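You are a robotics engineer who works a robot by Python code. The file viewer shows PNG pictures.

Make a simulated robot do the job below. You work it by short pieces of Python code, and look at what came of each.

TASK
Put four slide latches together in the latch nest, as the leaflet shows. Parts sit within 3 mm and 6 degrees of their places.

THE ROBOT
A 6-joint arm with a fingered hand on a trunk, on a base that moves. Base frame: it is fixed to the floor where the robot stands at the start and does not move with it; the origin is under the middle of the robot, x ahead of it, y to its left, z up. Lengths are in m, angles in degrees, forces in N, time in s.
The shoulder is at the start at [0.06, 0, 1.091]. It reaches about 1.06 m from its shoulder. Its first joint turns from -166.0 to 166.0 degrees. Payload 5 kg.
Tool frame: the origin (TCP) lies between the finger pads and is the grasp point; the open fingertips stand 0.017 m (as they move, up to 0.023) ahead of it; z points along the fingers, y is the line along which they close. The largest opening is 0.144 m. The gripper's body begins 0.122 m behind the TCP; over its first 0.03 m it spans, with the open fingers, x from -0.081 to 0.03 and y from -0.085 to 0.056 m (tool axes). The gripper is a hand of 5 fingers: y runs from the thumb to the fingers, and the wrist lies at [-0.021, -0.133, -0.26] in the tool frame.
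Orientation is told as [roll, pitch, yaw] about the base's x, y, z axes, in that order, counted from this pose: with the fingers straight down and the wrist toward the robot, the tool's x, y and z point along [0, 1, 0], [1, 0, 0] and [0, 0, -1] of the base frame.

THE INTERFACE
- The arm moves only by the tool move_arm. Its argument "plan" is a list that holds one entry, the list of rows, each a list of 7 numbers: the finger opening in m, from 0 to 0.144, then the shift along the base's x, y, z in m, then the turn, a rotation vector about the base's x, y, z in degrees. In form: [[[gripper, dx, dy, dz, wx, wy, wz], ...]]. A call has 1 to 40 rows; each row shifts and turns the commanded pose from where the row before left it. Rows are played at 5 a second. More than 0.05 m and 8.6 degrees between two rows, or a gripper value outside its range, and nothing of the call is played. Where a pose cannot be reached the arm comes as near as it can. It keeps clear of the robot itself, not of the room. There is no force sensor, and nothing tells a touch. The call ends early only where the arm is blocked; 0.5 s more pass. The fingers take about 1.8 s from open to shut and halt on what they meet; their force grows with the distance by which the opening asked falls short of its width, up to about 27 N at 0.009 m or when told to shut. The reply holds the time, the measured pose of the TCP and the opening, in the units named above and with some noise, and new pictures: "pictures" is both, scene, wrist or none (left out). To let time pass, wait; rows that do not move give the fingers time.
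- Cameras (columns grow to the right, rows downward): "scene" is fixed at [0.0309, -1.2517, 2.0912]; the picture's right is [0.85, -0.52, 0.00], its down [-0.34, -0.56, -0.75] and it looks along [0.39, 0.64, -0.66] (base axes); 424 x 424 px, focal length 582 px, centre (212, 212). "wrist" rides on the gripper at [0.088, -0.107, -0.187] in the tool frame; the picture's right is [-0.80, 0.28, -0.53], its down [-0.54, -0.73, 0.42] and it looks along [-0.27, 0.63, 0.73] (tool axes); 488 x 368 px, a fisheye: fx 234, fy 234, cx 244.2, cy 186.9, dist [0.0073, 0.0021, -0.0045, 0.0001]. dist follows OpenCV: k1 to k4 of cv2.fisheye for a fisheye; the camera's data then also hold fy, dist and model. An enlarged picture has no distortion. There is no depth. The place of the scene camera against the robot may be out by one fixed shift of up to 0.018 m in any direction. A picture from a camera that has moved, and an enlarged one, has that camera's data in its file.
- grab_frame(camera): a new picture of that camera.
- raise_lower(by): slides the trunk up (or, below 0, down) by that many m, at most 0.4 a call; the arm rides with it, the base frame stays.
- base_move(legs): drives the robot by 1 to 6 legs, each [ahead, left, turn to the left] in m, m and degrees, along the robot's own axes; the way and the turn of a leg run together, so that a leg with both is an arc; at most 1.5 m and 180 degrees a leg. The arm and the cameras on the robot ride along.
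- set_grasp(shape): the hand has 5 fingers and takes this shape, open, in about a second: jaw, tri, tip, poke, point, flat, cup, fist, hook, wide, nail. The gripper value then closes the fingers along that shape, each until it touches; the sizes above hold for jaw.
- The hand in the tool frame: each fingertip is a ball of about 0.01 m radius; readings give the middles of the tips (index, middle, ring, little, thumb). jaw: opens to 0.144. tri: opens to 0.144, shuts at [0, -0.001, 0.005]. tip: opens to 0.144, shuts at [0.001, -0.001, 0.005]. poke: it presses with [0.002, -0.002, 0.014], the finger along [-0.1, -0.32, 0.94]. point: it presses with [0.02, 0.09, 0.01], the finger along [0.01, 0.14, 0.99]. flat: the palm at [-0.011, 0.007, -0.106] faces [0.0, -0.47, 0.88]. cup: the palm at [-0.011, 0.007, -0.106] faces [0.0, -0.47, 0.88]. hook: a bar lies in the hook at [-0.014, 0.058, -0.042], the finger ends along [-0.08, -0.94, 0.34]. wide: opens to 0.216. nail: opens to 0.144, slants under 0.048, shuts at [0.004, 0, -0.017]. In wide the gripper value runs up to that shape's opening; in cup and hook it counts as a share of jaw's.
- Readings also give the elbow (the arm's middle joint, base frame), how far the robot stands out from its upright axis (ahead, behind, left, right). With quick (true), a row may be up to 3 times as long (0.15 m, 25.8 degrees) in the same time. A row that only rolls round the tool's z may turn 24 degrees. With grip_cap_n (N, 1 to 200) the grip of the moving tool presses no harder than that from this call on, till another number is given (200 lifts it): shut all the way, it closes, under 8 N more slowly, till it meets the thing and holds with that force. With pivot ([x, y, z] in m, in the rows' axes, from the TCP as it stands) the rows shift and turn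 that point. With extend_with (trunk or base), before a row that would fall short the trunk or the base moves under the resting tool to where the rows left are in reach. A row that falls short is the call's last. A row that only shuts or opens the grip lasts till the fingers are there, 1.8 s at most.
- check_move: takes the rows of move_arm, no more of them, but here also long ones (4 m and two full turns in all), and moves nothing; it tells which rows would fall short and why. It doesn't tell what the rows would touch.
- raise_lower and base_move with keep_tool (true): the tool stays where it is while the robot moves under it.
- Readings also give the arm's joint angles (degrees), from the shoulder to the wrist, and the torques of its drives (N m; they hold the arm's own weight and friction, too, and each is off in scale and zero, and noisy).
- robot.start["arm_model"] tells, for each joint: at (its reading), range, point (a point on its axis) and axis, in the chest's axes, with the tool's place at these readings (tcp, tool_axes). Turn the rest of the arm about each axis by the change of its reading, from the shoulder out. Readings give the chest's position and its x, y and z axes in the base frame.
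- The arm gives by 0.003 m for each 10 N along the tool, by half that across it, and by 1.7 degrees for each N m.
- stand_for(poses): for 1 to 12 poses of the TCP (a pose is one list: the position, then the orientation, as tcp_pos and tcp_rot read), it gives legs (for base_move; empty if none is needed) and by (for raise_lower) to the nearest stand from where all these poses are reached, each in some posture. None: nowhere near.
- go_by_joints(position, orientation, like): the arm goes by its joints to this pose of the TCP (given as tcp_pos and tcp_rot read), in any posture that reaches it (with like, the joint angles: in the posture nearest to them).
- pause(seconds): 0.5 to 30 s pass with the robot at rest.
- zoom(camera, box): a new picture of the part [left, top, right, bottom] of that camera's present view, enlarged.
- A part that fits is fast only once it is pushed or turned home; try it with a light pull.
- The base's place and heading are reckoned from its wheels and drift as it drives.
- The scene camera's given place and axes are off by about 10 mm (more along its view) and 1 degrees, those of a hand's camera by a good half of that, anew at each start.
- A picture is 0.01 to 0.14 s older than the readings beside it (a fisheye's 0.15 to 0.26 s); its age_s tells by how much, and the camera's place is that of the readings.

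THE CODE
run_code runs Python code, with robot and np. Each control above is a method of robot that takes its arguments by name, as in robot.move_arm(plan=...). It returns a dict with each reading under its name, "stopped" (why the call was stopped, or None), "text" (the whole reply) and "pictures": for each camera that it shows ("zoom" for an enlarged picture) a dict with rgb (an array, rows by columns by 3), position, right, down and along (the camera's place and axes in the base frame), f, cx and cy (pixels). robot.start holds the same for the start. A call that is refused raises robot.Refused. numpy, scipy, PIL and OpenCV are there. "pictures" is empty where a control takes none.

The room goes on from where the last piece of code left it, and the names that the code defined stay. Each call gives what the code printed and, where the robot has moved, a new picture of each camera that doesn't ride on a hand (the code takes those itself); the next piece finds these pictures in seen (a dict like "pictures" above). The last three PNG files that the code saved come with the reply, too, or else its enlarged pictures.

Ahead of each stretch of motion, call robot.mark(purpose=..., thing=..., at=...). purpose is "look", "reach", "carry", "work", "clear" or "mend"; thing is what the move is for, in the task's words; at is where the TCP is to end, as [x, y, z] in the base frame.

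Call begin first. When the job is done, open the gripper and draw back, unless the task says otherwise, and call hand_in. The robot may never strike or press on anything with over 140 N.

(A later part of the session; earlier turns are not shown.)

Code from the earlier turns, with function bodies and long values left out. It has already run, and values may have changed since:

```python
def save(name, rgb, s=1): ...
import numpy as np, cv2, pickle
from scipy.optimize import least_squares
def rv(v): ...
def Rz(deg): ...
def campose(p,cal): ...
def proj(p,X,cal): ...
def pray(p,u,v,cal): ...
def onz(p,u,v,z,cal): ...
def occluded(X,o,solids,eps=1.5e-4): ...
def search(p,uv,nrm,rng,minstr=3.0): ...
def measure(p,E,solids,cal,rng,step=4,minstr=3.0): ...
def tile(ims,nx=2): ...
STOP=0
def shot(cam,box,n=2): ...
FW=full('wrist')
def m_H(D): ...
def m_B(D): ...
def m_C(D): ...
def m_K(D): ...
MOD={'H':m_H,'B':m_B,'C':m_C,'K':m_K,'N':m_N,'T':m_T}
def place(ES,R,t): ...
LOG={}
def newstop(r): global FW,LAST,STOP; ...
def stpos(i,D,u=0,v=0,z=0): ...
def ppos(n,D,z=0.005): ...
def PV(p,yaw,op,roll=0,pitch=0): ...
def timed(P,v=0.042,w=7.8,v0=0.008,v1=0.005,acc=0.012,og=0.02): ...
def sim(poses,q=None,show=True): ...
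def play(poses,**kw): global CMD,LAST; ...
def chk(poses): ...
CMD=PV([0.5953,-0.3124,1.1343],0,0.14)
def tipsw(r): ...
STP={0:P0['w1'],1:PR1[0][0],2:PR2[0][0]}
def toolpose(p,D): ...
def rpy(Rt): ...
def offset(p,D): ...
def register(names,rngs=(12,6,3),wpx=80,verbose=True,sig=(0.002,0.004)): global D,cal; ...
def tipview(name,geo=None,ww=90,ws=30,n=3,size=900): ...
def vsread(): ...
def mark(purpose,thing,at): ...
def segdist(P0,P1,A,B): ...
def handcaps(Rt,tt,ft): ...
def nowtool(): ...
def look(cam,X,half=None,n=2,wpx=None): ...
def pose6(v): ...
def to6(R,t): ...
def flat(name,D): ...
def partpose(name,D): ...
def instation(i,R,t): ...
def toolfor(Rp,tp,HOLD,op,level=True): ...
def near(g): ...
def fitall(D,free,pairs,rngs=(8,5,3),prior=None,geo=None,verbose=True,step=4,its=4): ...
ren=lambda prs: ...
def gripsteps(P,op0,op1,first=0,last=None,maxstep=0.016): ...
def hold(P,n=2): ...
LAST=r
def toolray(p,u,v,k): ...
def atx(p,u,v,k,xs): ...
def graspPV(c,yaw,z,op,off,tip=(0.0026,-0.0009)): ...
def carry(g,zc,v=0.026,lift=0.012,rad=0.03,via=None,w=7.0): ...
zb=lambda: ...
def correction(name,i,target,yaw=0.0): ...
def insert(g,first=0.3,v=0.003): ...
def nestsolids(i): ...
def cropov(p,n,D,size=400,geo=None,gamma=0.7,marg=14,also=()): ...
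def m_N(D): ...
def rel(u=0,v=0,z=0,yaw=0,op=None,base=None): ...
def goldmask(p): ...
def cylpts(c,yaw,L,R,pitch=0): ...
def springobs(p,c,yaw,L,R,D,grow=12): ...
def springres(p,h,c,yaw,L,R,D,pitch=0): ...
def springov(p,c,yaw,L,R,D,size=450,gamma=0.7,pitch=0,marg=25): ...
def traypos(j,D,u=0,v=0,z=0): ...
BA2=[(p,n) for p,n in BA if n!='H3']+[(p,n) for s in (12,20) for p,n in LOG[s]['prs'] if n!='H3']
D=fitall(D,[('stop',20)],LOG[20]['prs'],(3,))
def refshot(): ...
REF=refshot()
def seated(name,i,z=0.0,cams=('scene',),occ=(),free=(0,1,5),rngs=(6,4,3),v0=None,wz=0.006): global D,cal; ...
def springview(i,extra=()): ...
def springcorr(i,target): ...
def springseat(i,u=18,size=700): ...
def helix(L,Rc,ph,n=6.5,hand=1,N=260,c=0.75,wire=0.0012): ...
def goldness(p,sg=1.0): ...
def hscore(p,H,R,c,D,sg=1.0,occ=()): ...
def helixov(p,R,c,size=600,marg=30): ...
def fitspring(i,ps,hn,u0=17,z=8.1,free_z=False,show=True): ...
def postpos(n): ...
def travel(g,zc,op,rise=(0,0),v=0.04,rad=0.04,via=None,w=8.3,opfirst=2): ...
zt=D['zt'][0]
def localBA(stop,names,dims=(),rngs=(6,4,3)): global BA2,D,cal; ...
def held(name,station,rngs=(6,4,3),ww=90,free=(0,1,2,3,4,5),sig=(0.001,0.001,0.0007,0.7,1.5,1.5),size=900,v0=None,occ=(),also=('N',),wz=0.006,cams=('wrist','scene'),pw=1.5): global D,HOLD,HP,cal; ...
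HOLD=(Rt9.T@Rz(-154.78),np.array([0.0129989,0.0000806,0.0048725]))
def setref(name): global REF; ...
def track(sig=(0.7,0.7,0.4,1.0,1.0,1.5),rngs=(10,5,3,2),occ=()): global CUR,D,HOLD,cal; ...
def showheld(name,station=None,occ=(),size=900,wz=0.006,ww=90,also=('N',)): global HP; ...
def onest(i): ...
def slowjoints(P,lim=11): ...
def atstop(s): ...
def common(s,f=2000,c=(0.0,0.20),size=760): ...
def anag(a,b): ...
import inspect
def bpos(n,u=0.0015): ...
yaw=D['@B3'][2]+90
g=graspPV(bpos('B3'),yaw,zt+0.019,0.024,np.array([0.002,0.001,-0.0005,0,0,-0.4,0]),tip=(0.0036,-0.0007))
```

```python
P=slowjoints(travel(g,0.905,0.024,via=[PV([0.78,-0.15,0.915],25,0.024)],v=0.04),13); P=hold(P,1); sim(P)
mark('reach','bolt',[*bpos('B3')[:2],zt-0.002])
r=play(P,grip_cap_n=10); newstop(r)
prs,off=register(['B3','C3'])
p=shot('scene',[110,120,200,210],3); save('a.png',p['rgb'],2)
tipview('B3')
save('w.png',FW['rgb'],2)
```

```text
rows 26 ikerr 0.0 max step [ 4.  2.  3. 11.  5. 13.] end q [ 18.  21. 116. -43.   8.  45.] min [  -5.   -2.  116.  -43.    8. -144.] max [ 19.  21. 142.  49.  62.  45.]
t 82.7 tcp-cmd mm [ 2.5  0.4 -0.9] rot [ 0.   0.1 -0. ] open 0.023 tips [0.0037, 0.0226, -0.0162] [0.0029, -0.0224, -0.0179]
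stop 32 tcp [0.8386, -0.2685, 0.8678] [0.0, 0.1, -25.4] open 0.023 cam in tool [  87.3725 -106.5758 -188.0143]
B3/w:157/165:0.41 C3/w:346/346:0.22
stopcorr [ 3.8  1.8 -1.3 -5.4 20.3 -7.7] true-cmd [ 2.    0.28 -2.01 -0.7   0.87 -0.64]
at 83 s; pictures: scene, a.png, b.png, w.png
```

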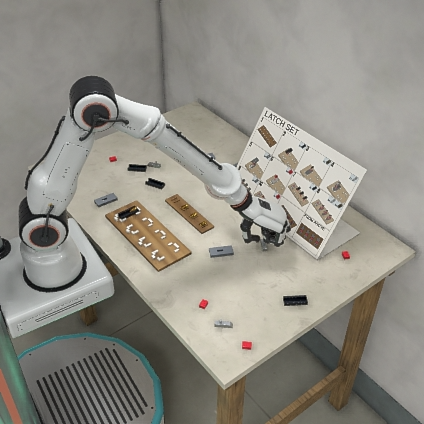

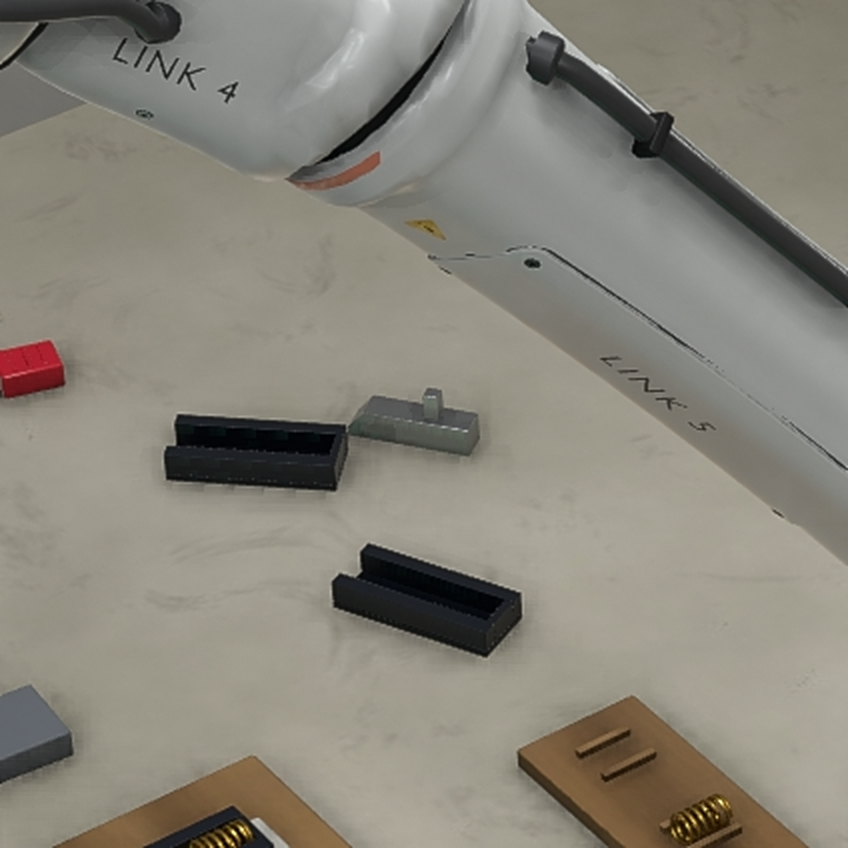

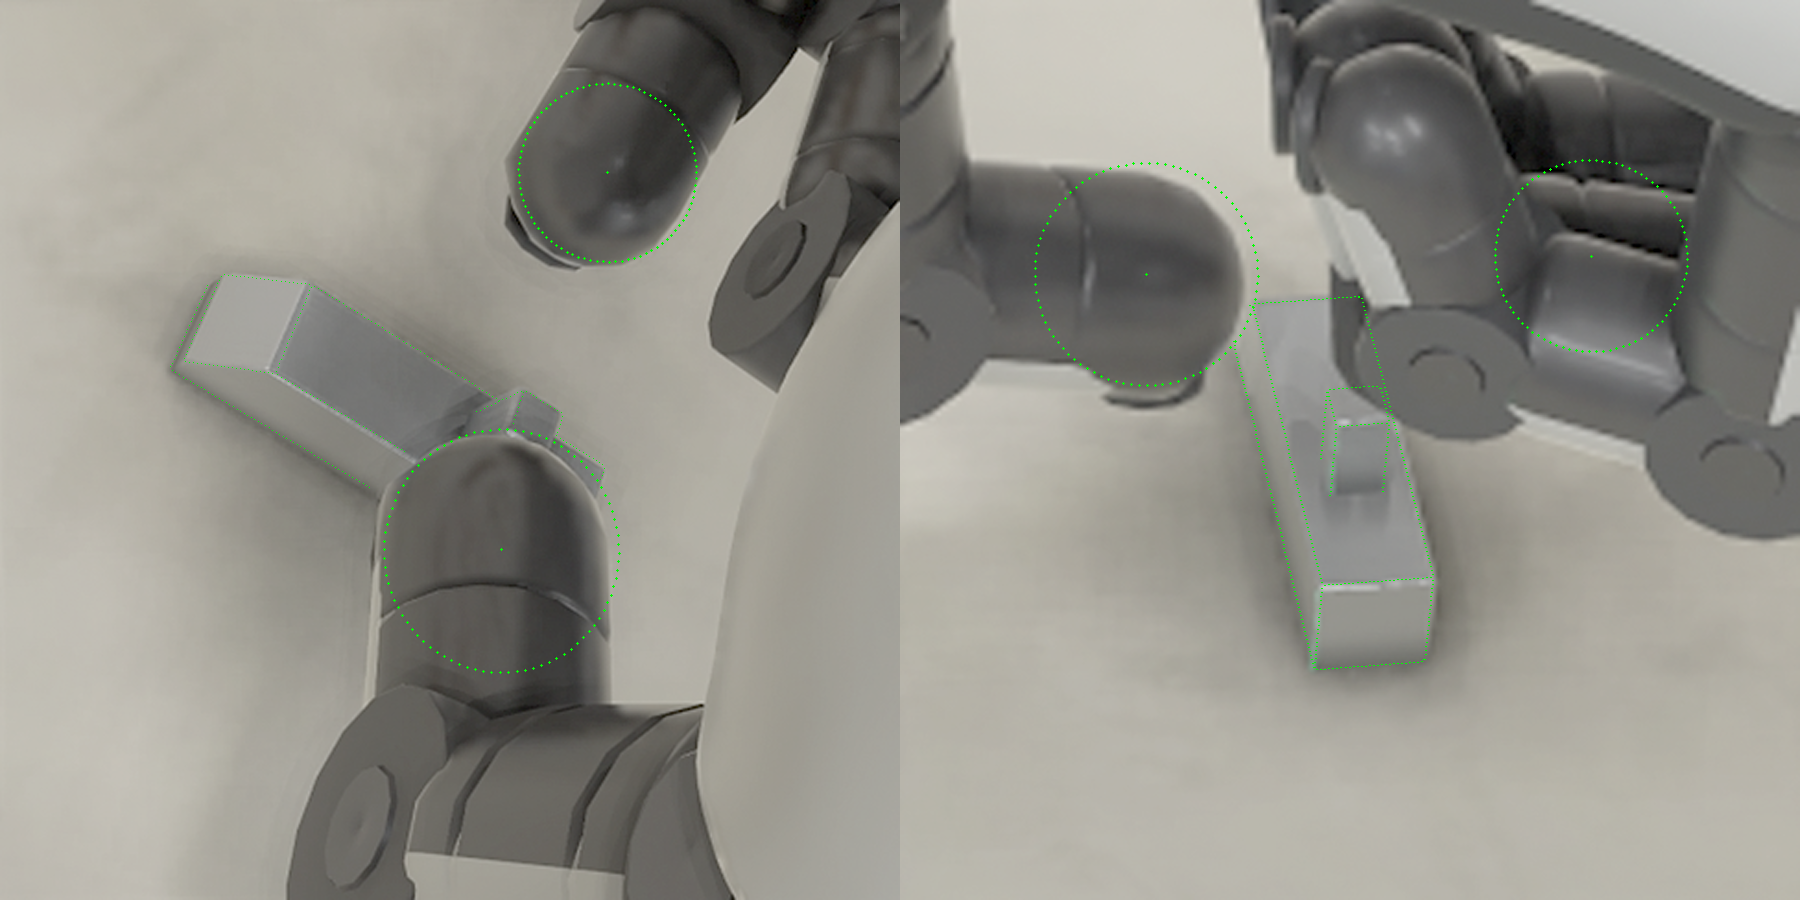

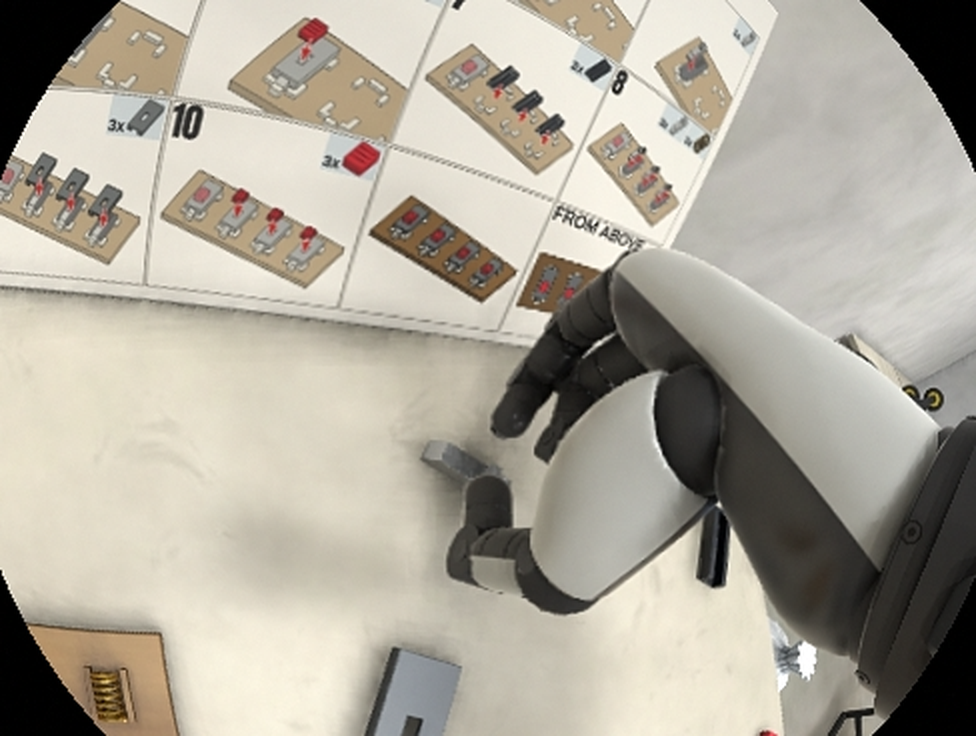

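```python
S1=p
def px(p,u,v,z): return onz(p,u,v,z,D)
a=px(S1,352,432,zt+0.002); b=px(S1,476,443,zt+0.003); print(a,b)
c=(a+b)/2; D['@B2']=np.array([c[0],c[1],np.degrees(np.arctan2(*(b-a)[[1,0]]))]); print(D['@B2'])
ps=[look('scene',ppos(n,D),wpx=50,n=4) for n in ('B2','H1','H2')]
old={n:D['@'+n].copy() for n in ('B2','H1','H2')}
G=fitall(D,['@B2','@H1','@H2'],list(zip(ps,('B2','H1','H2'))),(14,8,5,3),step=3)
for n in old: print(n,G['@'+n],(G['@'+n]-old[n])*[1000,1000,1])
save('a.png',tile([cropov(q,n,G,600,gamma=0.7,marg=40) for q,n in zip(ps,('B2','H1','H2'))],3))
D['@B2']=G['@B2']; cal=D
print(len(BA2),[(q['cam'],q['stop']) for q,n in BA2 if n=='B3'],[(q['cam'],q['stop']) for q,n in BA2 if n=='C3'])
```

```text
[ 0.7145 -0.0068  0.8512] [ 0.7798 -0.0615  0.8522]
[  0.7471  -0.0341 -39.9165]
B2/s:32/154:0.98 H1/s:260/282:0.31 H2/s:235/282:0.26
B2 [  0.7449  -0.0368 -40.969 ] [-2.1969 -2.6241 -1.0525]
H1 [  0.6869   0.2763 -37.441 ] [-0.0716 -0.1439 -0.069 ]
H2 [  0.6995   0.1657 -58.5664] [-0.0505  0.061  -0.054 ]
87 [('scene', 0), ('wrist', 0), ('wrist', 1), ('wrist', 2)] [('scene', 0), ('wrist', 0), ('wrist', 1), ('wrist', 2), ('wrist', 5), ('wrist', 9), ('wrist', 12), ('wrist', 20)]
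at 83 s; pictures: a.png
```

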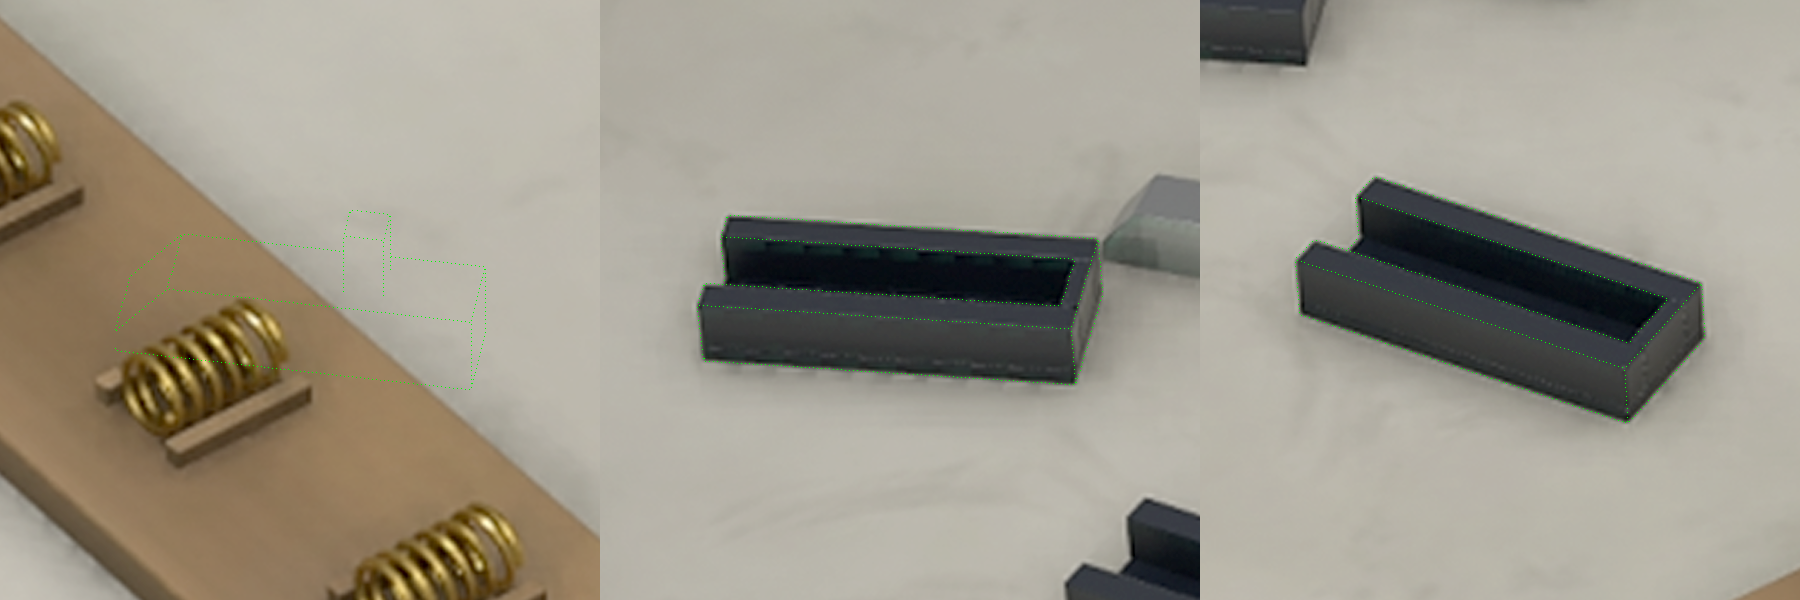

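```python
a=px(S1,352/2,432/2,zt+0.002); b=px(S1,476/2,443/2,zt+0.003); print(a,b)
c=(a+b)/2; D['@B2']=np.array([c[0],c[1],np.degrees(np.arctan2(*(b-a)[[1,0]]))]); print(D['@B2'])
ps=[look('scene',ppos('B2',D),wpx=50,n=5)]; ps[0]['occ']=flat('H1',D)[1]
D=fitall(D,['@B2'],[(ps[0],'B2')],(16,10,6,4,3),step=3); cal=D; print(D['@B2'])
BA2=[(q,n) for q,n in BA2 if n!='B2']+[(ps[0],'B2')]
save('a.png',cropov(ps[0],'B2',D,700,gamma=0.7,marg=60,also=('H1',)))
o=localBA(STOP,['B3','C3']); print(D['@B3'],D['@C3'])
Rt,tt=nowtool(); print('tool',tt,rpy(Rt),'height over table',(tt[2]-zt)*1000)
print('bolt in tool',Rt.T@(bpos('B3')-tt)*1000, 'yaw rel',D['@B3'][2]+90-rpy(Rt)[2])
```

```text
[0.725  0.274  0.8512] [0.7607 0.2426 0.8522]
[  0.7428   0.2583 -41.3351]
B2/s:131/134:0.30
[  0.7443   0.2618 -47.3919]
B3/w:153/165:0.31 C3/w:347/347:0.24
stopcorr [ 2.7  1.9 -1.1 -5.6 15.7 -5.5] true-cmd [ 2.05  0.51 -1.53 -0.6   0.63 -0.51]
[   0.8398   -0.2631 -116.3052] [  0.7151  -0.2221 -21.8306]
tool [ 0.8381 -0.2684  0.8671] [ -0.596    0.6266 -25.8777] height over table 17.972858873799847
bolt in tool [ 4.195  -0.6805 17.9387] yaw rel -0.4275318135411368
at 83 s; pictures: a.png
```

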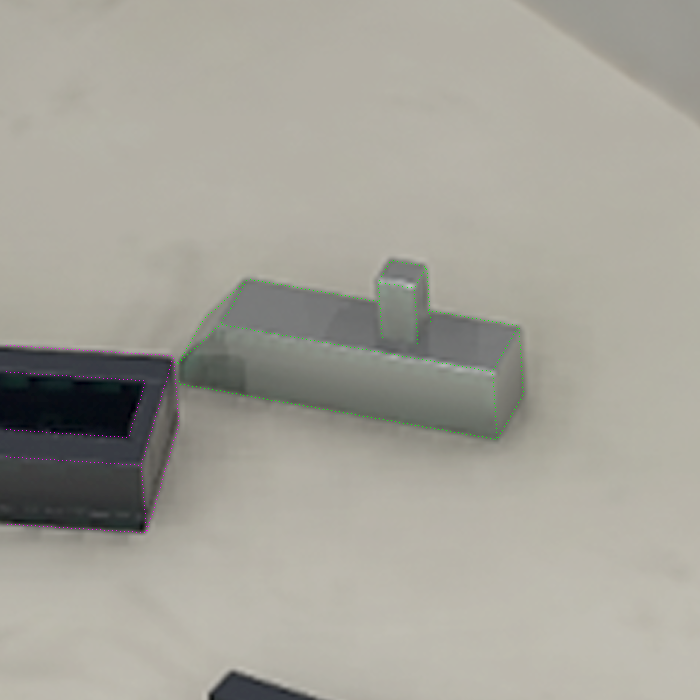

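```python
off=offset(STP[STOP],D); off[3:5]=0
g=graspPV(bpos('B3'),D['@B3'][2]+90,zt-0.0019,0.024,off*[1,1,1,0,0,1,0],tip=(0.0036,-0.0007)); print(g,CMD)
P=hold(timed(np.linspace(CMD,g,50),v=0.008,v0=0.004,v1=0.002,acc=0.004),1); sim(P)
r=play(P); newstop(r)
prs,off=register(['B3','C3','T'])
Rt,tt=nowtool(); print('tool',tt,rpy(Rt),'height over table',(tt[2]-zt)*1000)
print('bolt in tool',Rt.T@(bpos('B3')-tt)*1000, 'yaw rel',D['@B3'][2]+90-rpy(Rt)[2])
tv=tipview('B3')
```

```text
[  0.8361  -0.2685   0.8488   0.       0.     -25.7928   0.024 ] [  0.8361  -0.2689   0.8687   0.       0.     -25.3653   0.024 ]
rows 6 ikerr 0.0 max step [0. 1. 0. 5. 1. 6.] end q [ 17.  24. 117. -61.   7.  64.] min [ 17.  21. 116. -61.   7.  46.] max [ 18.  24. 117. -44.   8.  64.]
t 84.0 tcp-cmd mm [ 0.7  1.2 -1.4] rot [ 0.1  0.1 -0.1] open 0.023 tips [0.0037, 0.0226, -0.0162] [0.0029, -0.0224, -0.0179]
stop 33 tcp [0.8368, -0.2673, 0.8474] [0.1, 0.1, -25.9] open 0.023 cam in tool [  87.1595 -106.3    -187.2629]
B3/w:211/222:0.37 C3/w:334/334:0.26 T/w:93/93:0.67
stopcorr [ 2.8  2.2  0.5 -7.5 15.4 -5.9] true-cmd [ 0.21  0.52 -0.82 -0.69  0.57 -0.66]
tool [ 0.8363 -0.268   0.848 ] [ -0.6875   0.5699 -26.4553] height over table -1.1966286154939665
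bolt in tool [ 4.3844  0.9298 -1.2586] yaw rel 0.15004735006564118
at 84 s; pictures: scene, b.png
```

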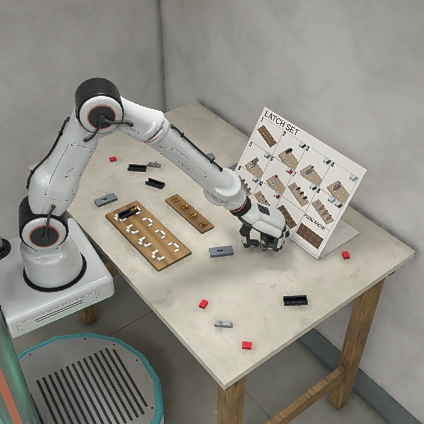

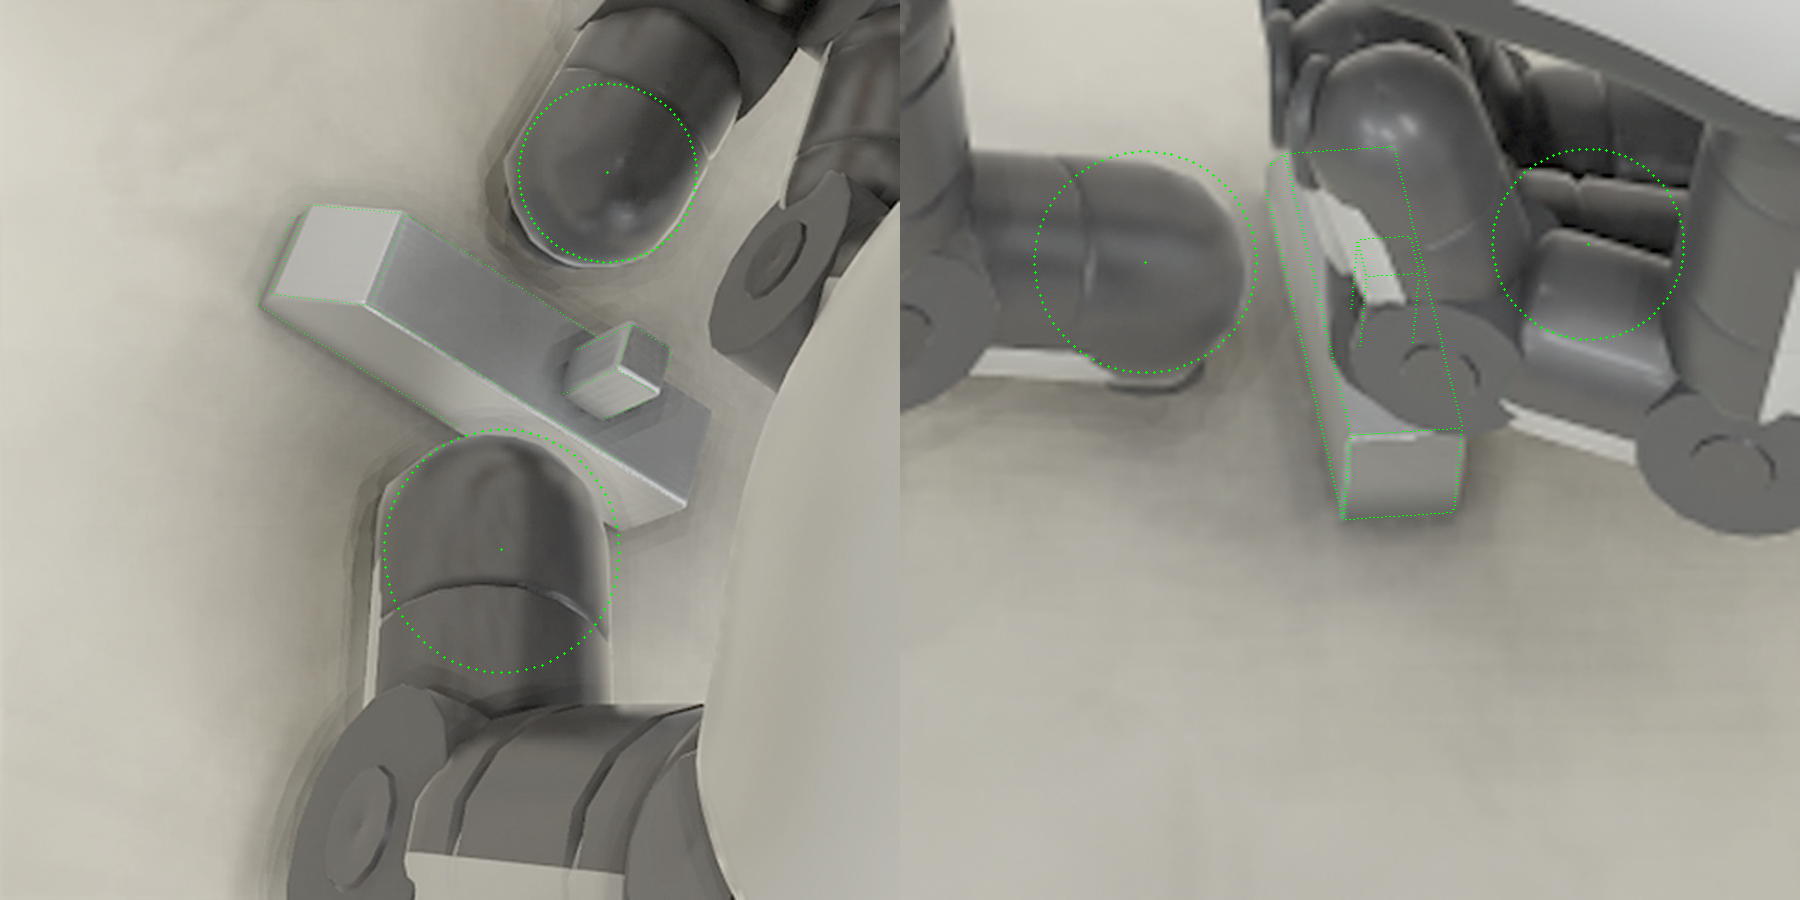

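```python
g=CMD.copy(); g[:3]+=Rt@np.array([0.0005,0.0012,0]); g[2]=CMD[2]-0.0004; g[6]=0.018
g2=g.copy(); g2[6]=0
r=play([g,g2,g2],grip_cap_n=10); newstop(r)
prs,off=register(['C3','T'])
G=fitall(D,['@B3'],[(look('wrist',ppos('B3',D),wpx=80,n=3),'B3')],(10,6,3),step=3); print((G['@B3']-D['@B3'])*[1000,1000,1]); D=G; cal=D
Rt,tt=nowtool(); print('tool',tt,rpy(Rt),'height over table',(tt[2]-zt)*1000)
print('bolt in tool',Rt.T@(bpos('B3')-tt)*1000, 'yaw rel',D['@B3'][2]+90-rpy(Rt)[2])
tv=tipview('B3'); print(r['fingertips'])
```

```text
t 85.9 tcp-cmd mm [ 1.4  0.1 -0.7] rot [ 0.   0.1 -0.1] open 0.0065 tips [0.0044, 0.0119, -0.0162] [0.0036, -0.0161, -0.0182]
stop 34 tcp [0.8388, -0.2685, 0.8477] [0.0, 0.1, -25.9] open 0.0065 cam in tool [  89.0248 -106.3642 -187.5146]
C3/w:322/322:0.26 T/w:95/95:0.62
stopcorr [ 0.9  1.3 -1.4 -5.9 13.5 -6.8] true-cmd [ 0.43  0.2  -1.55 -0.72  0.41 -0.64]
B3/w:198/214:0.75
[0.6117 0.7058 2.0793]
tool [ 0.8378 -0.2684  0.8468] [ -0.7187   0.4108 -26.4375] height over table -2.321122851950963
bolt in tool [ 4.9658 -0.3285 -2.3813] yaw rel 2.2116240689899733
[[0.0044, 0.0119, -0.0162], [-0.012, -0.0055, -0.0773], [-0.0351, -0.0097, -0.0885], [-0.0508, -0.0101, -0.0957], [0.0036, -0.0161, -0.0182]]
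at 86 s; pictures: scene, b.png
```

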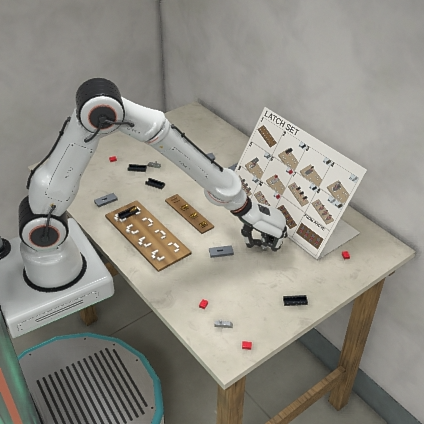

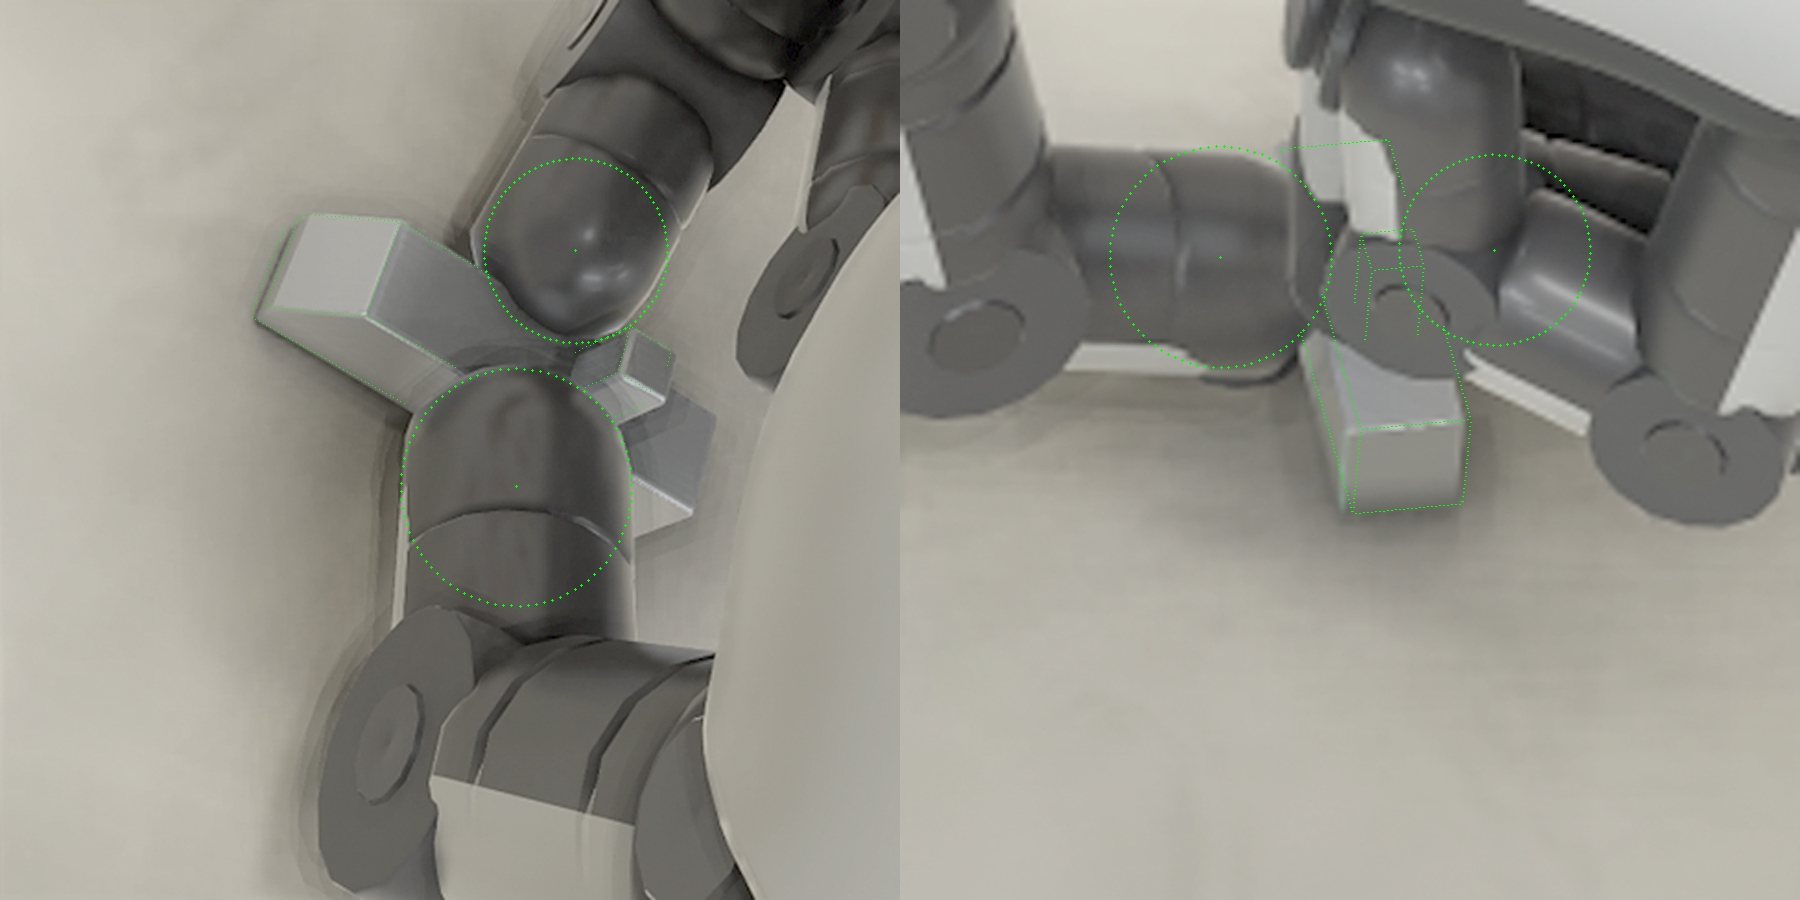

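```python
v0=np.r_[ppos('B3',D,0),0,0,D['@B3'][2]-1.5]
held('B3',None,rngs=(10,6,4,3),v0=v0,sig=(0.0015,0.0015,0.001,5,2,3),also=())
print(D['#B3'], (D['#B3'][2]-zt)*1000)
```

```text
B3/w:179/182:0.37 B3/s:46/56:0.77
change [-0.82 -0.03  0.57 -1.08 -1.82 -0.39]
[   0.8395   -0.2624    0.8497   -1.0842   -1.8185 -116.1165] 0.5725381528529638
at 86 s; pictures: b.png
```

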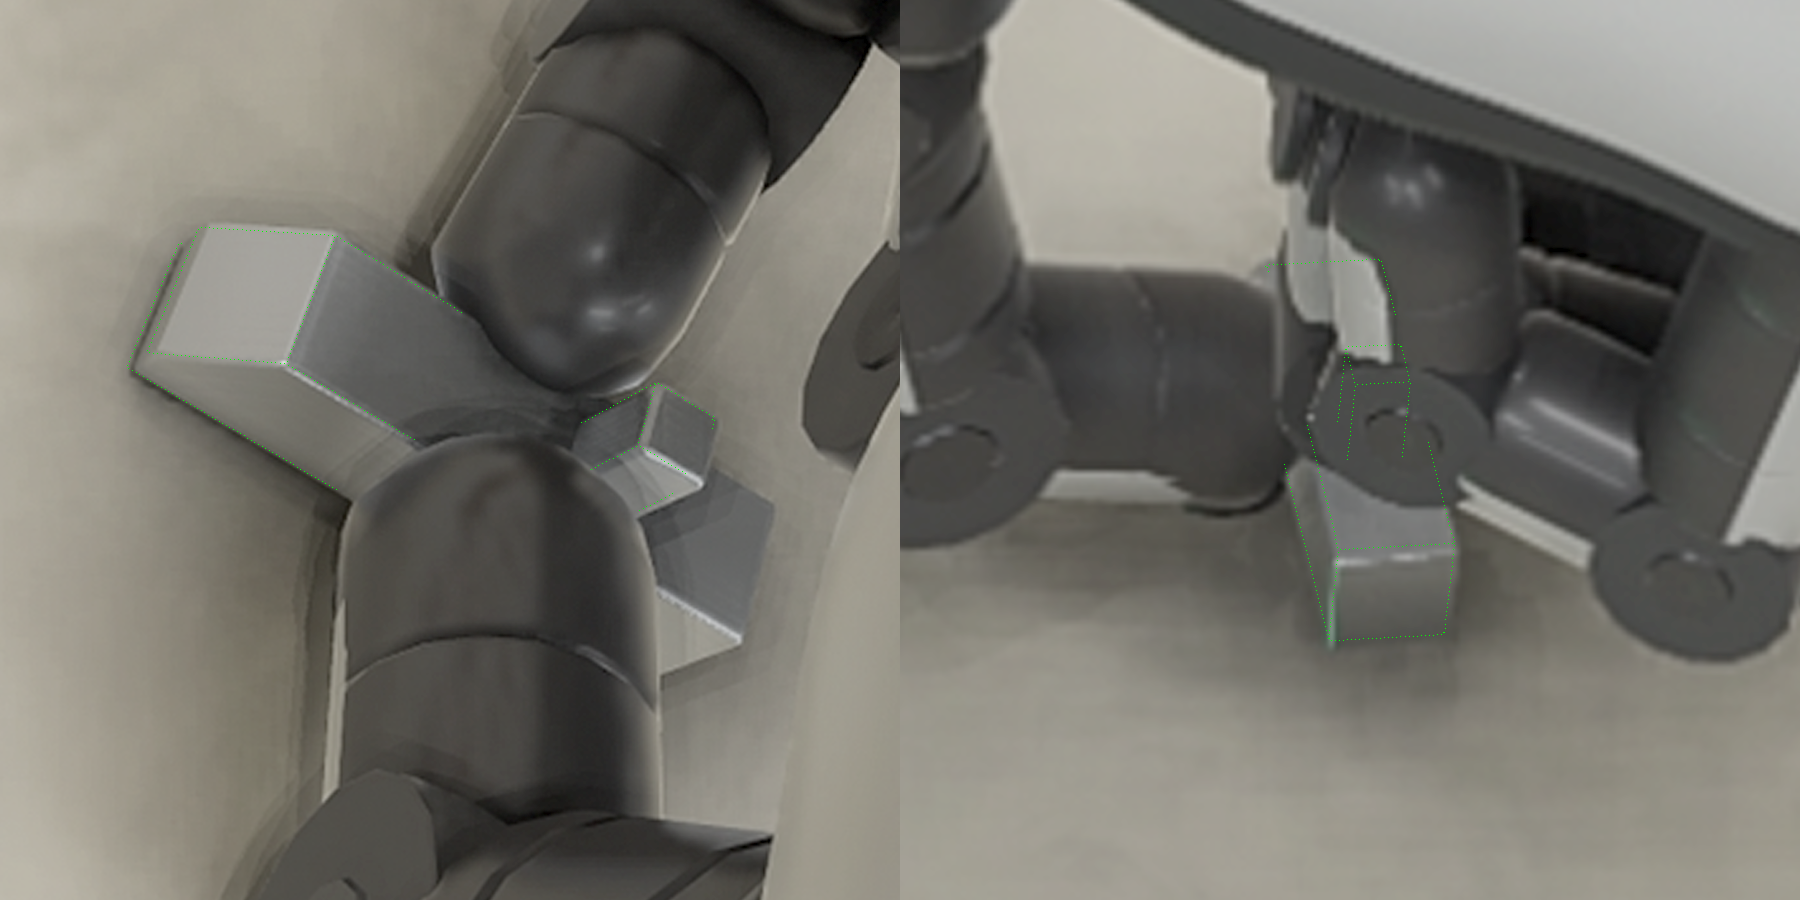

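```python
Rt,tt=nowtool(); print('6dof hold',np.round(HOLD[1]*1000,2))
def diffhold(name,stop,flatpose,sig=(2,2,0.3,1.0,0.3,2.0),dz=0.0,rngs=(16,10,5,3,2)):
    """in-hand pose now, from the change against the wrist picture of an earlier stop where the part lay free"""
    global REF
    p=[q for q,n in LOG[stop]['prs'] if n==name][0]; p=dict(p); 
    Rt0,tt0=toolpose(STP[stop],D); Rp,tp=Rz(flatpose[2]),np.array([flatpose[0],flatpose[1],zt])
    Rt,tt=nowtool(); p['caps']=p['caps']+handcaps(Rt0,tt0,LAST['fingertips'])[0]
    E,S=place(MOD[name[0]](D),Rp,tp); m=measure(p,E,S,D,3,step=3)
    X=E[m['ii'],0]*(1-m['tt'][:,None])+E[m['ii'],1]*m['tt'][:,None]
    return p,m,X,Rt0,tt0,Rp,tp
B3flat=np.array([0.8398,-0.2631,-116.3052])
p0,m0,X0,Rt0,tt0,Rp0,tp0=diffhold('B3',33,B3flat)
print(p0['cx'],p0['f'],HP[0]['cx'],HP[0]['f'],len(X0))
# edge points as seen (model point + measured offset), kept in part axes
def refpts(p,m,X,Rp,tp):
    uv=proj(p,X,D); d=np.sum((m['q']-uv)*m['n'],1); o=campose(p,D)[1]
    rays=np.array([pray(p,*(a+b*c),D)[1] for a,b,c in zip(uv,d,m['n'])]) if False else None
    return uv,d
uv,d=refpts(p0,m0,X0,Rp0,tp0); print(np.round(np.percentile(d,[5,25,50,75,95]),2)); print(m0.keys()); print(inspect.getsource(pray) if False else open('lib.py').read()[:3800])
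save('s.png',np.zeros((8,8,3),np.uint8))
```

```text
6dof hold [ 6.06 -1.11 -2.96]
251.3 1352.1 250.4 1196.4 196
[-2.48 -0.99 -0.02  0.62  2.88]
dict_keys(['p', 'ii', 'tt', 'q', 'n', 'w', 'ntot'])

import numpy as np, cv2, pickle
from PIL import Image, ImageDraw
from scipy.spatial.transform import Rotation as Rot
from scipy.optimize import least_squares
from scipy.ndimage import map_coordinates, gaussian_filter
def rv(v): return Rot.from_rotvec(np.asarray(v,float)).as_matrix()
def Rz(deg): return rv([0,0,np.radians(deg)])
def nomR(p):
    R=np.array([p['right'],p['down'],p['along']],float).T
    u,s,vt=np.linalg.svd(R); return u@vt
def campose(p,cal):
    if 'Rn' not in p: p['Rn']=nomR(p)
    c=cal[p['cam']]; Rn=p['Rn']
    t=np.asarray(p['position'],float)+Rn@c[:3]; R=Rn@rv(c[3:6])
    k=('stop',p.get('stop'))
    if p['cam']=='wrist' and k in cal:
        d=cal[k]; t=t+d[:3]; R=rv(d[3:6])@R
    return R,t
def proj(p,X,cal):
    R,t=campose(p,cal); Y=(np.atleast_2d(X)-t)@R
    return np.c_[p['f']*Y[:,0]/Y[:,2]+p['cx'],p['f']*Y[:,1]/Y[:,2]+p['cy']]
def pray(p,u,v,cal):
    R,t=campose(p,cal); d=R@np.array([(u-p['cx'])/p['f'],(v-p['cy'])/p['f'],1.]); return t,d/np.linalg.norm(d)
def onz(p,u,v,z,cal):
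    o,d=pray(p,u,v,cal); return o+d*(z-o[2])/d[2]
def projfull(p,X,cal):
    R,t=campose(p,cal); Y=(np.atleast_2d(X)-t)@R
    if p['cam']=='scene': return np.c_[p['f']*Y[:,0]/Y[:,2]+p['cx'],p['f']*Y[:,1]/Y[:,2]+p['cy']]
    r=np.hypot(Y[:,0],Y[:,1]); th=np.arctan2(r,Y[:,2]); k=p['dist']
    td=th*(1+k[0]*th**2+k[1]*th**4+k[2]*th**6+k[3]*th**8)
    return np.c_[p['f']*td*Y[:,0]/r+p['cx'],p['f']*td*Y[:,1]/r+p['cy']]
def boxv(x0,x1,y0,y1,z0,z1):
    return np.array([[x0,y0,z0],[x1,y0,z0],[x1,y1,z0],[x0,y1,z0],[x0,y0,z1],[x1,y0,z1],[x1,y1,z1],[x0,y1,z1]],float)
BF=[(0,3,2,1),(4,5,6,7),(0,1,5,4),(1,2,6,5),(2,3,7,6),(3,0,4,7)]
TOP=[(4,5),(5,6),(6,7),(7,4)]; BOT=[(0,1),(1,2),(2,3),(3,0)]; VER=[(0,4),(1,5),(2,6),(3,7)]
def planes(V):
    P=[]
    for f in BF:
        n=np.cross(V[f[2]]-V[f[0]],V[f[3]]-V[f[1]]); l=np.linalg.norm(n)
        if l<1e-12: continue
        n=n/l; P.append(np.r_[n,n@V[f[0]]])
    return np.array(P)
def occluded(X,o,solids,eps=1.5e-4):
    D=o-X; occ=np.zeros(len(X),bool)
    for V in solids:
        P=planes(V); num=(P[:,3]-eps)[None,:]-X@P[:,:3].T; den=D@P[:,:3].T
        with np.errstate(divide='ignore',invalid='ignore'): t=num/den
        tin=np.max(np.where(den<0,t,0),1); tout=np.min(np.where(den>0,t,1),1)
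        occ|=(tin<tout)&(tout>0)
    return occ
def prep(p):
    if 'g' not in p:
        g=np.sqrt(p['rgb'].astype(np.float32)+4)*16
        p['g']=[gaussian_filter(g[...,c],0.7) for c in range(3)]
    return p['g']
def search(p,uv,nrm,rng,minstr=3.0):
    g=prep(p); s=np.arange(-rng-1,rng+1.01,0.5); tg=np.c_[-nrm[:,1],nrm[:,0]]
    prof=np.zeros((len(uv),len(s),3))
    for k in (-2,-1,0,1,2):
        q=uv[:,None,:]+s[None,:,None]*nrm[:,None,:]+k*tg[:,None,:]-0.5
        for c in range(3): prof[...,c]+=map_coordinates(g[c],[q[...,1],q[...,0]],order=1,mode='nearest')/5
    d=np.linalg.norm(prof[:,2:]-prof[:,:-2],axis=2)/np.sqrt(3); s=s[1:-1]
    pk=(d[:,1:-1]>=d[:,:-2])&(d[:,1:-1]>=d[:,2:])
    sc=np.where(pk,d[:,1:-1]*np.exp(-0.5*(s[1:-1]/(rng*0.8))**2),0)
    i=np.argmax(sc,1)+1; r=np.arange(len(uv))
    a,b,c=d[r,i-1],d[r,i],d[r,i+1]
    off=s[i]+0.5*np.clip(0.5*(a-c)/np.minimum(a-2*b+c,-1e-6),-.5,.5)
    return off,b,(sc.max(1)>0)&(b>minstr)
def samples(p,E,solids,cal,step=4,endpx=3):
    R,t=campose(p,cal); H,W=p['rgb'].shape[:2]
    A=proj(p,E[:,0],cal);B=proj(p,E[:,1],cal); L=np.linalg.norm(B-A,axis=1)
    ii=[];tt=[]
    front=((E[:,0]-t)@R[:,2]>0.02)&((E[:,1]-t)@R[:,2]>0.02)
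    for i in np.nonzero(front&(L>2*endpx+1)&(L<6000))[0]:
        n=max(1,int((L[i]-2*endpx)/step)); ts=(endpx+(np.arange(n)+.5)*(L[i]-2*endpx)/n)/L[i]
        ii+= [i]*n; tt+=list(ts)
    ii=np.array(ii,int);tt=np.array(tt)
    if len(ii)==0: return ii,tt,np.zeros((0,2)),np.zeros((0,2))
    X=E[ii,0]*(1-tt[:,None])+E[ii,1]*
at 86 s; pictures: s.png
```

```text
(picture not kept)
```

```python
src='''
def seenref(name,p,Rp,tp,caps=None,rng=3,occ=()):
    """edge points of the part as they are seen in p (part axes), with their directions"""
    p=dict(p)
    if caps is not None: p['caps']=list(p.get('caps',[]))+list(caps)
    E,S=place(MOD[name[0]](D),Rp,tp); m=measure(p,E,S+list(occ),D,rng,step=3)
    X=E[m['ii'],0]*(1-m['tt'][:,None])+E[m['ii'],1]*m['tt'][:,None]; T=E[m['ii'],1]-E[m['ii'],0]; T/=np.linalg.norm(T,axis=1)[:,None]
    R,o=campose(p,D); z=(X-o)@R[:,2]; d=np.sum((m['q']-proj(p,X,D))*m['n'],1)
    # smooth the offsets along each edge
    for i in np.unique(m['ii']):
        k=m['ii']==i; med=np.median(d[k]); d[k]=np.where(np.abs(d[k]-med)<1.0,0.5*(d[k]+med),np.nan)
    ok=np.isfinite(d); X2=X+((m['n']*(d*z/p['f'])[:,None])@R[:,:2].T)
    return dict(name=name,X=((X2-tp)@Rp)[ok],T=(T@Rp)[ok],w=m['w'][ok])
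def seenfit(ref,p,R0,t0,sig,c=(0,0,0.006),rngs=(14,8,4,2.5,2),occ=(),pw=1.5,verbose=True):
    c=np.array(c); sig=np.array(sig,float)
    def pose(x):
        R=R0@rv(np.radians(x[3:])); return R,t0+R0@(c+x[:3]/1000)-R@c
    def pts(x):
        R,t=pose(x); return ref['X']@R.T+t
    x=np.zeros(6); o=campose(p,D)[1]; H,W=p['rgb'].shape[:2]
    for rng in rngs:
        X=pts(x); uv=proj(p,X,D); tg=proj(p,X+1e-4*ref['T']@pose(x)[0].T,D)-uv; tg/=np.linalg.norm(tg,axis=1)[:,None]; n=np.c_[-tg[:,1],tg[:,0]]
        vis=(uv[:,0]>6)&(uv[:,0]<W-6)&(uv[:,1]>6)&(uv[:,1]<H-6)
        if len(occ): vis&=~occluded(X,o,list(occ))
        for A,B,r in p.get('caps',[]): vis&=segdist(X,np.tile(o,(len(X),1)),A,B)>r
        of,st,ok=search(p,uv,n,rng); q=uv+of[:,None]*n; w=ok*vis*np.minimum(ref['w'],np.clip(st/12,0.3,1)); s=max(0.5,0.2*rng)
        def f(x):
            r=w*np.sum((proj(p,pts(x),D)-q)*n,1); return np.r_[np.sign(r)*np.sqrt(np.log1p((r/s)**2))*s,pw*x/sig]
        x=least_squares(f,x).x
    r=np.sum((proj(p,pts(x),D)-q)*n,1)[w>0]
    if verbose: print('change (mm,deg, part axes)',np.round(x,2),'n',(w>0).sum(),'/',len(w),'med',np.round(np.median(np.abs(r)),2))
    return (*pose(x),x,pts(x)[w>0])
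def ptsov(p,X,size=900,gamma=0.7,marg=50,extra=()):
    uv=proj(p,X,D); m=(uv.max(0)+uv.min(0))/2; h=max(uv.max(0)-uv.min(0))/2+marg; s=size/2/h
    M=np.array([[s,0,size/2-s*m[0]+(s-1)/2],[0,s,size/2-s*m[1]+(s-1)/2]])
    im=cv2.warpAffine((255*(p['rgb']/255.)**gamma).astype(np.uint8),M,(size,size),flags=cv2.INTER_CUBIC)
    for u,v in (uv-m)*s+size/2: cv2.circle(im,(int(u),int(v)),1,(0,255,0),-1)
    return im
def inhand(sig=(1,1,0.5,1,1,1.5),occ=(),rngs=(12,7,4,2.5,2),show='a.png',station=None):
    global HOLD,D,cal,HPW
    Rt,tt=nowtool(); R0,t0=Rt@HOLD[0],tt+Rt@HOLD[1]; HPW=look('wrist',t0+[0,0,0.008],wpx=85,n=3)
    R,t,x,X=seenfit(SREF,HPW,R0,t0,sig,occ=occ,rngs=rngs); HOLD=(Rt.T@R,Rt.T@(t-tt)); D['#'+SREF['name']]=to6(R,t); cal=D
    print('in tool',np.round(HOLD[1]*1000,2),'world',np.round(D['#'+SREF['name']],4))
    if station is not None: print('in station',np.round(instation(station,R,t),2))
    if show: save(show,ptsov(HPW,X))
    return x
'''
open('lib8.py','w').write(src); exec(src)
p33=[q for q,n in LOG[33]['prs'] if n=='B3'][0]
SREF=seenref('B3',p33,Rp0,tp0,caps=handcaps(Rt0,tt0,LAST['fingertips'])[0])
for sig in [(3,3,0.05,0.05,0.05,3),(3,3,0.05,5,0.05,3),(3,3,1,5,3,3)]:
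    HOLD=(Rt.T@Rp0,Rt.T@(tp0-tt)); x=inhand(sig,rngs=(16,10,5,3,2))
print('stop33 in tool',Rt0.T@(tp0-tt0)*1000)
```

```text
change (mm,deg, part axes) [-0.36  0.04  0.    0.    0.    0.89] n 157 / 171 med 0.41
in tool [ 5.93 -0.53 -2.4 ] world [   0.84     -0.2628    0.8492    0.0003    0.0026 -115.42  ]
change (mm,deg, part axes) [-0.37 -0.02  0.   -0.25  0.    0.79] n 164 / 171 med 0.5
in tool [ 5.94 -0.62 -2.4 ] world [   0.8399   -0.2628    0.8492   -0.2487    0.0045 -115.514 ]
change (mm,deg, part axes) [-0.81 -0.74  1.07 -0.87  0.45  0.94] n 166 / 171 med 0.28
in tool [ 6.41 -1.41 -3.47] world [   0.8394   -0.262     0.8502   -0.8637    0.4547 -115.3658]
stop33 in tool [ 5.8951  0.9749 -1.2772]
at 86 s; pictures: a.png
```

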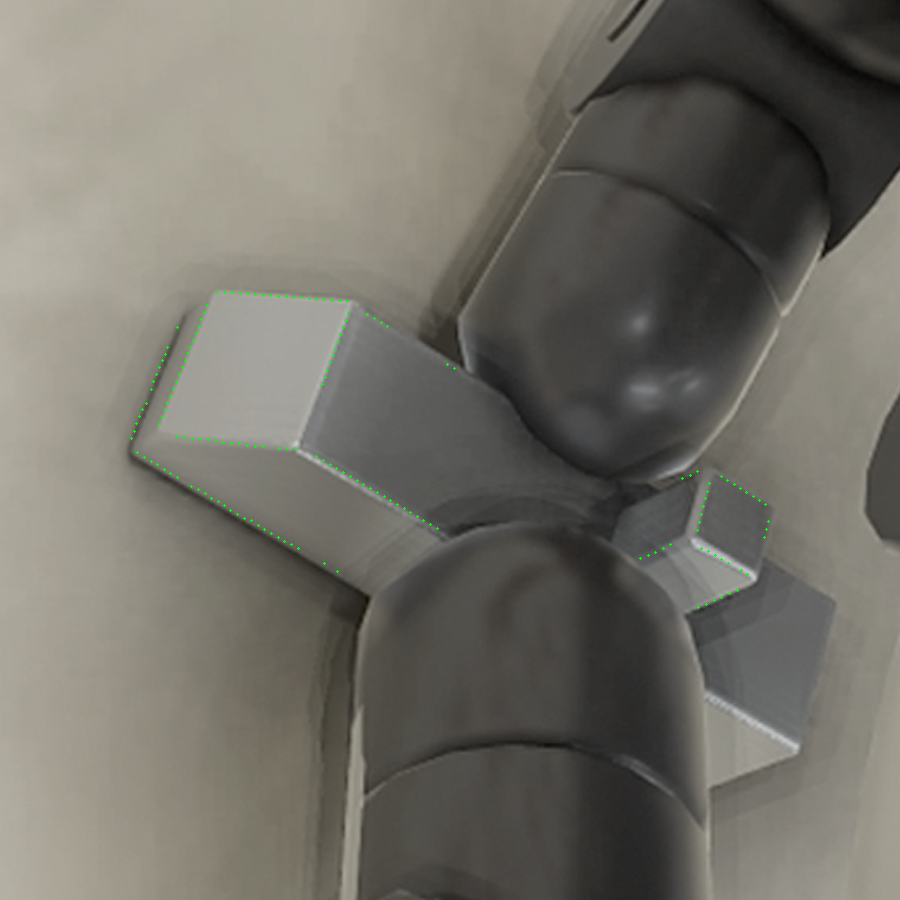

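```python
HOLD=(Rt.T@Rz(-115.5),np.array([0.0062,-0.0010,-0.0029])); Rp,tp=Rt@HOLD[0],tt+Rt@HOLD[1]; D['#B3']=to6(Rp,tp)
# reference for slip: this picture
x=inhand((0.6,0.6,0.05,0.05,0.05,0.5),rngs=(5,3,2),show=None); H34=(HOLD[0].copy(),HOLD[1].copy())
pw=dict(HPW); SREF0=SREF; SREF=seenref('B3',pw,*partpose('B3',D))
def target(i,u,v,z,off=None,yaw=0):
    Rp=Rz(D['@N'][2]+yaw); g=toolfor(Rp,stpos(i,D,u/1000,v/1000,z/1000),HOLD,CMD[6]); g[5]=CMD[5]+(g[5]-CMD[5]+180)%360-180 if False else g[5]
    return g-(onest(i) if off is None else off)
gN=target(0,-16.4,0.2,16.0); print(gN)
mark('carry','bolt',target(0,-16.4,0.2,9.8))
g=CMD.copy(); g[2]+=0.022
P=timed(np.linspace(CMD,g,40),v=0.008,v0=0.004,v1=0.006,acc=0.004); r=play(P); newstop(r)
D['stop',STOP]=D['stop',STOP-1].copy(); STP[STOP]=look('wrist',ppos('C3',D),wpx=60,n=1)
x=inhand((1,1,0.5,1.5,1.5,1.5))
```

```text
change (mm,deg, part axes) [ 0.1   0.16  0.01 -0.    0.    0.01] n 159 / 171 med 0.33
in tool [ 6.1  -0.84 -2.91] world [   0.8398   -0.2625    0.8497   -0.0006    0.0021 -115.4877]
[ 0.5397  0.0642  0.874   0.      0.     95.5244  0.    ]
t 87.0 tcp-cmd mm [ 1.3  1.3 -1.7] rot [ 0.   0.  -0.1] open 0.0067 tips [0.0044, 0.0119, -0.0162] [0.0036, -0.0161, -0.0182]
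stop 35 tcp [0.8387, -0.2673, 0.8687] [0.0, 0.0, -25.9] open 0.0067 cam in tool [  87.6807 -105.8287 -188.2   ]
change (mm,deg, part axes) [ 0.01  0.04 -0.12  0.44 -0.7  -0.51] n 169 / 177 med 0.11
in tool [ 6.02 -0.75 -2.79] world [   0.8391   -0.2625    0.8708    0.4065   -0.6134 -116.0909]
at 87 s; pictures: scene, a.png
```

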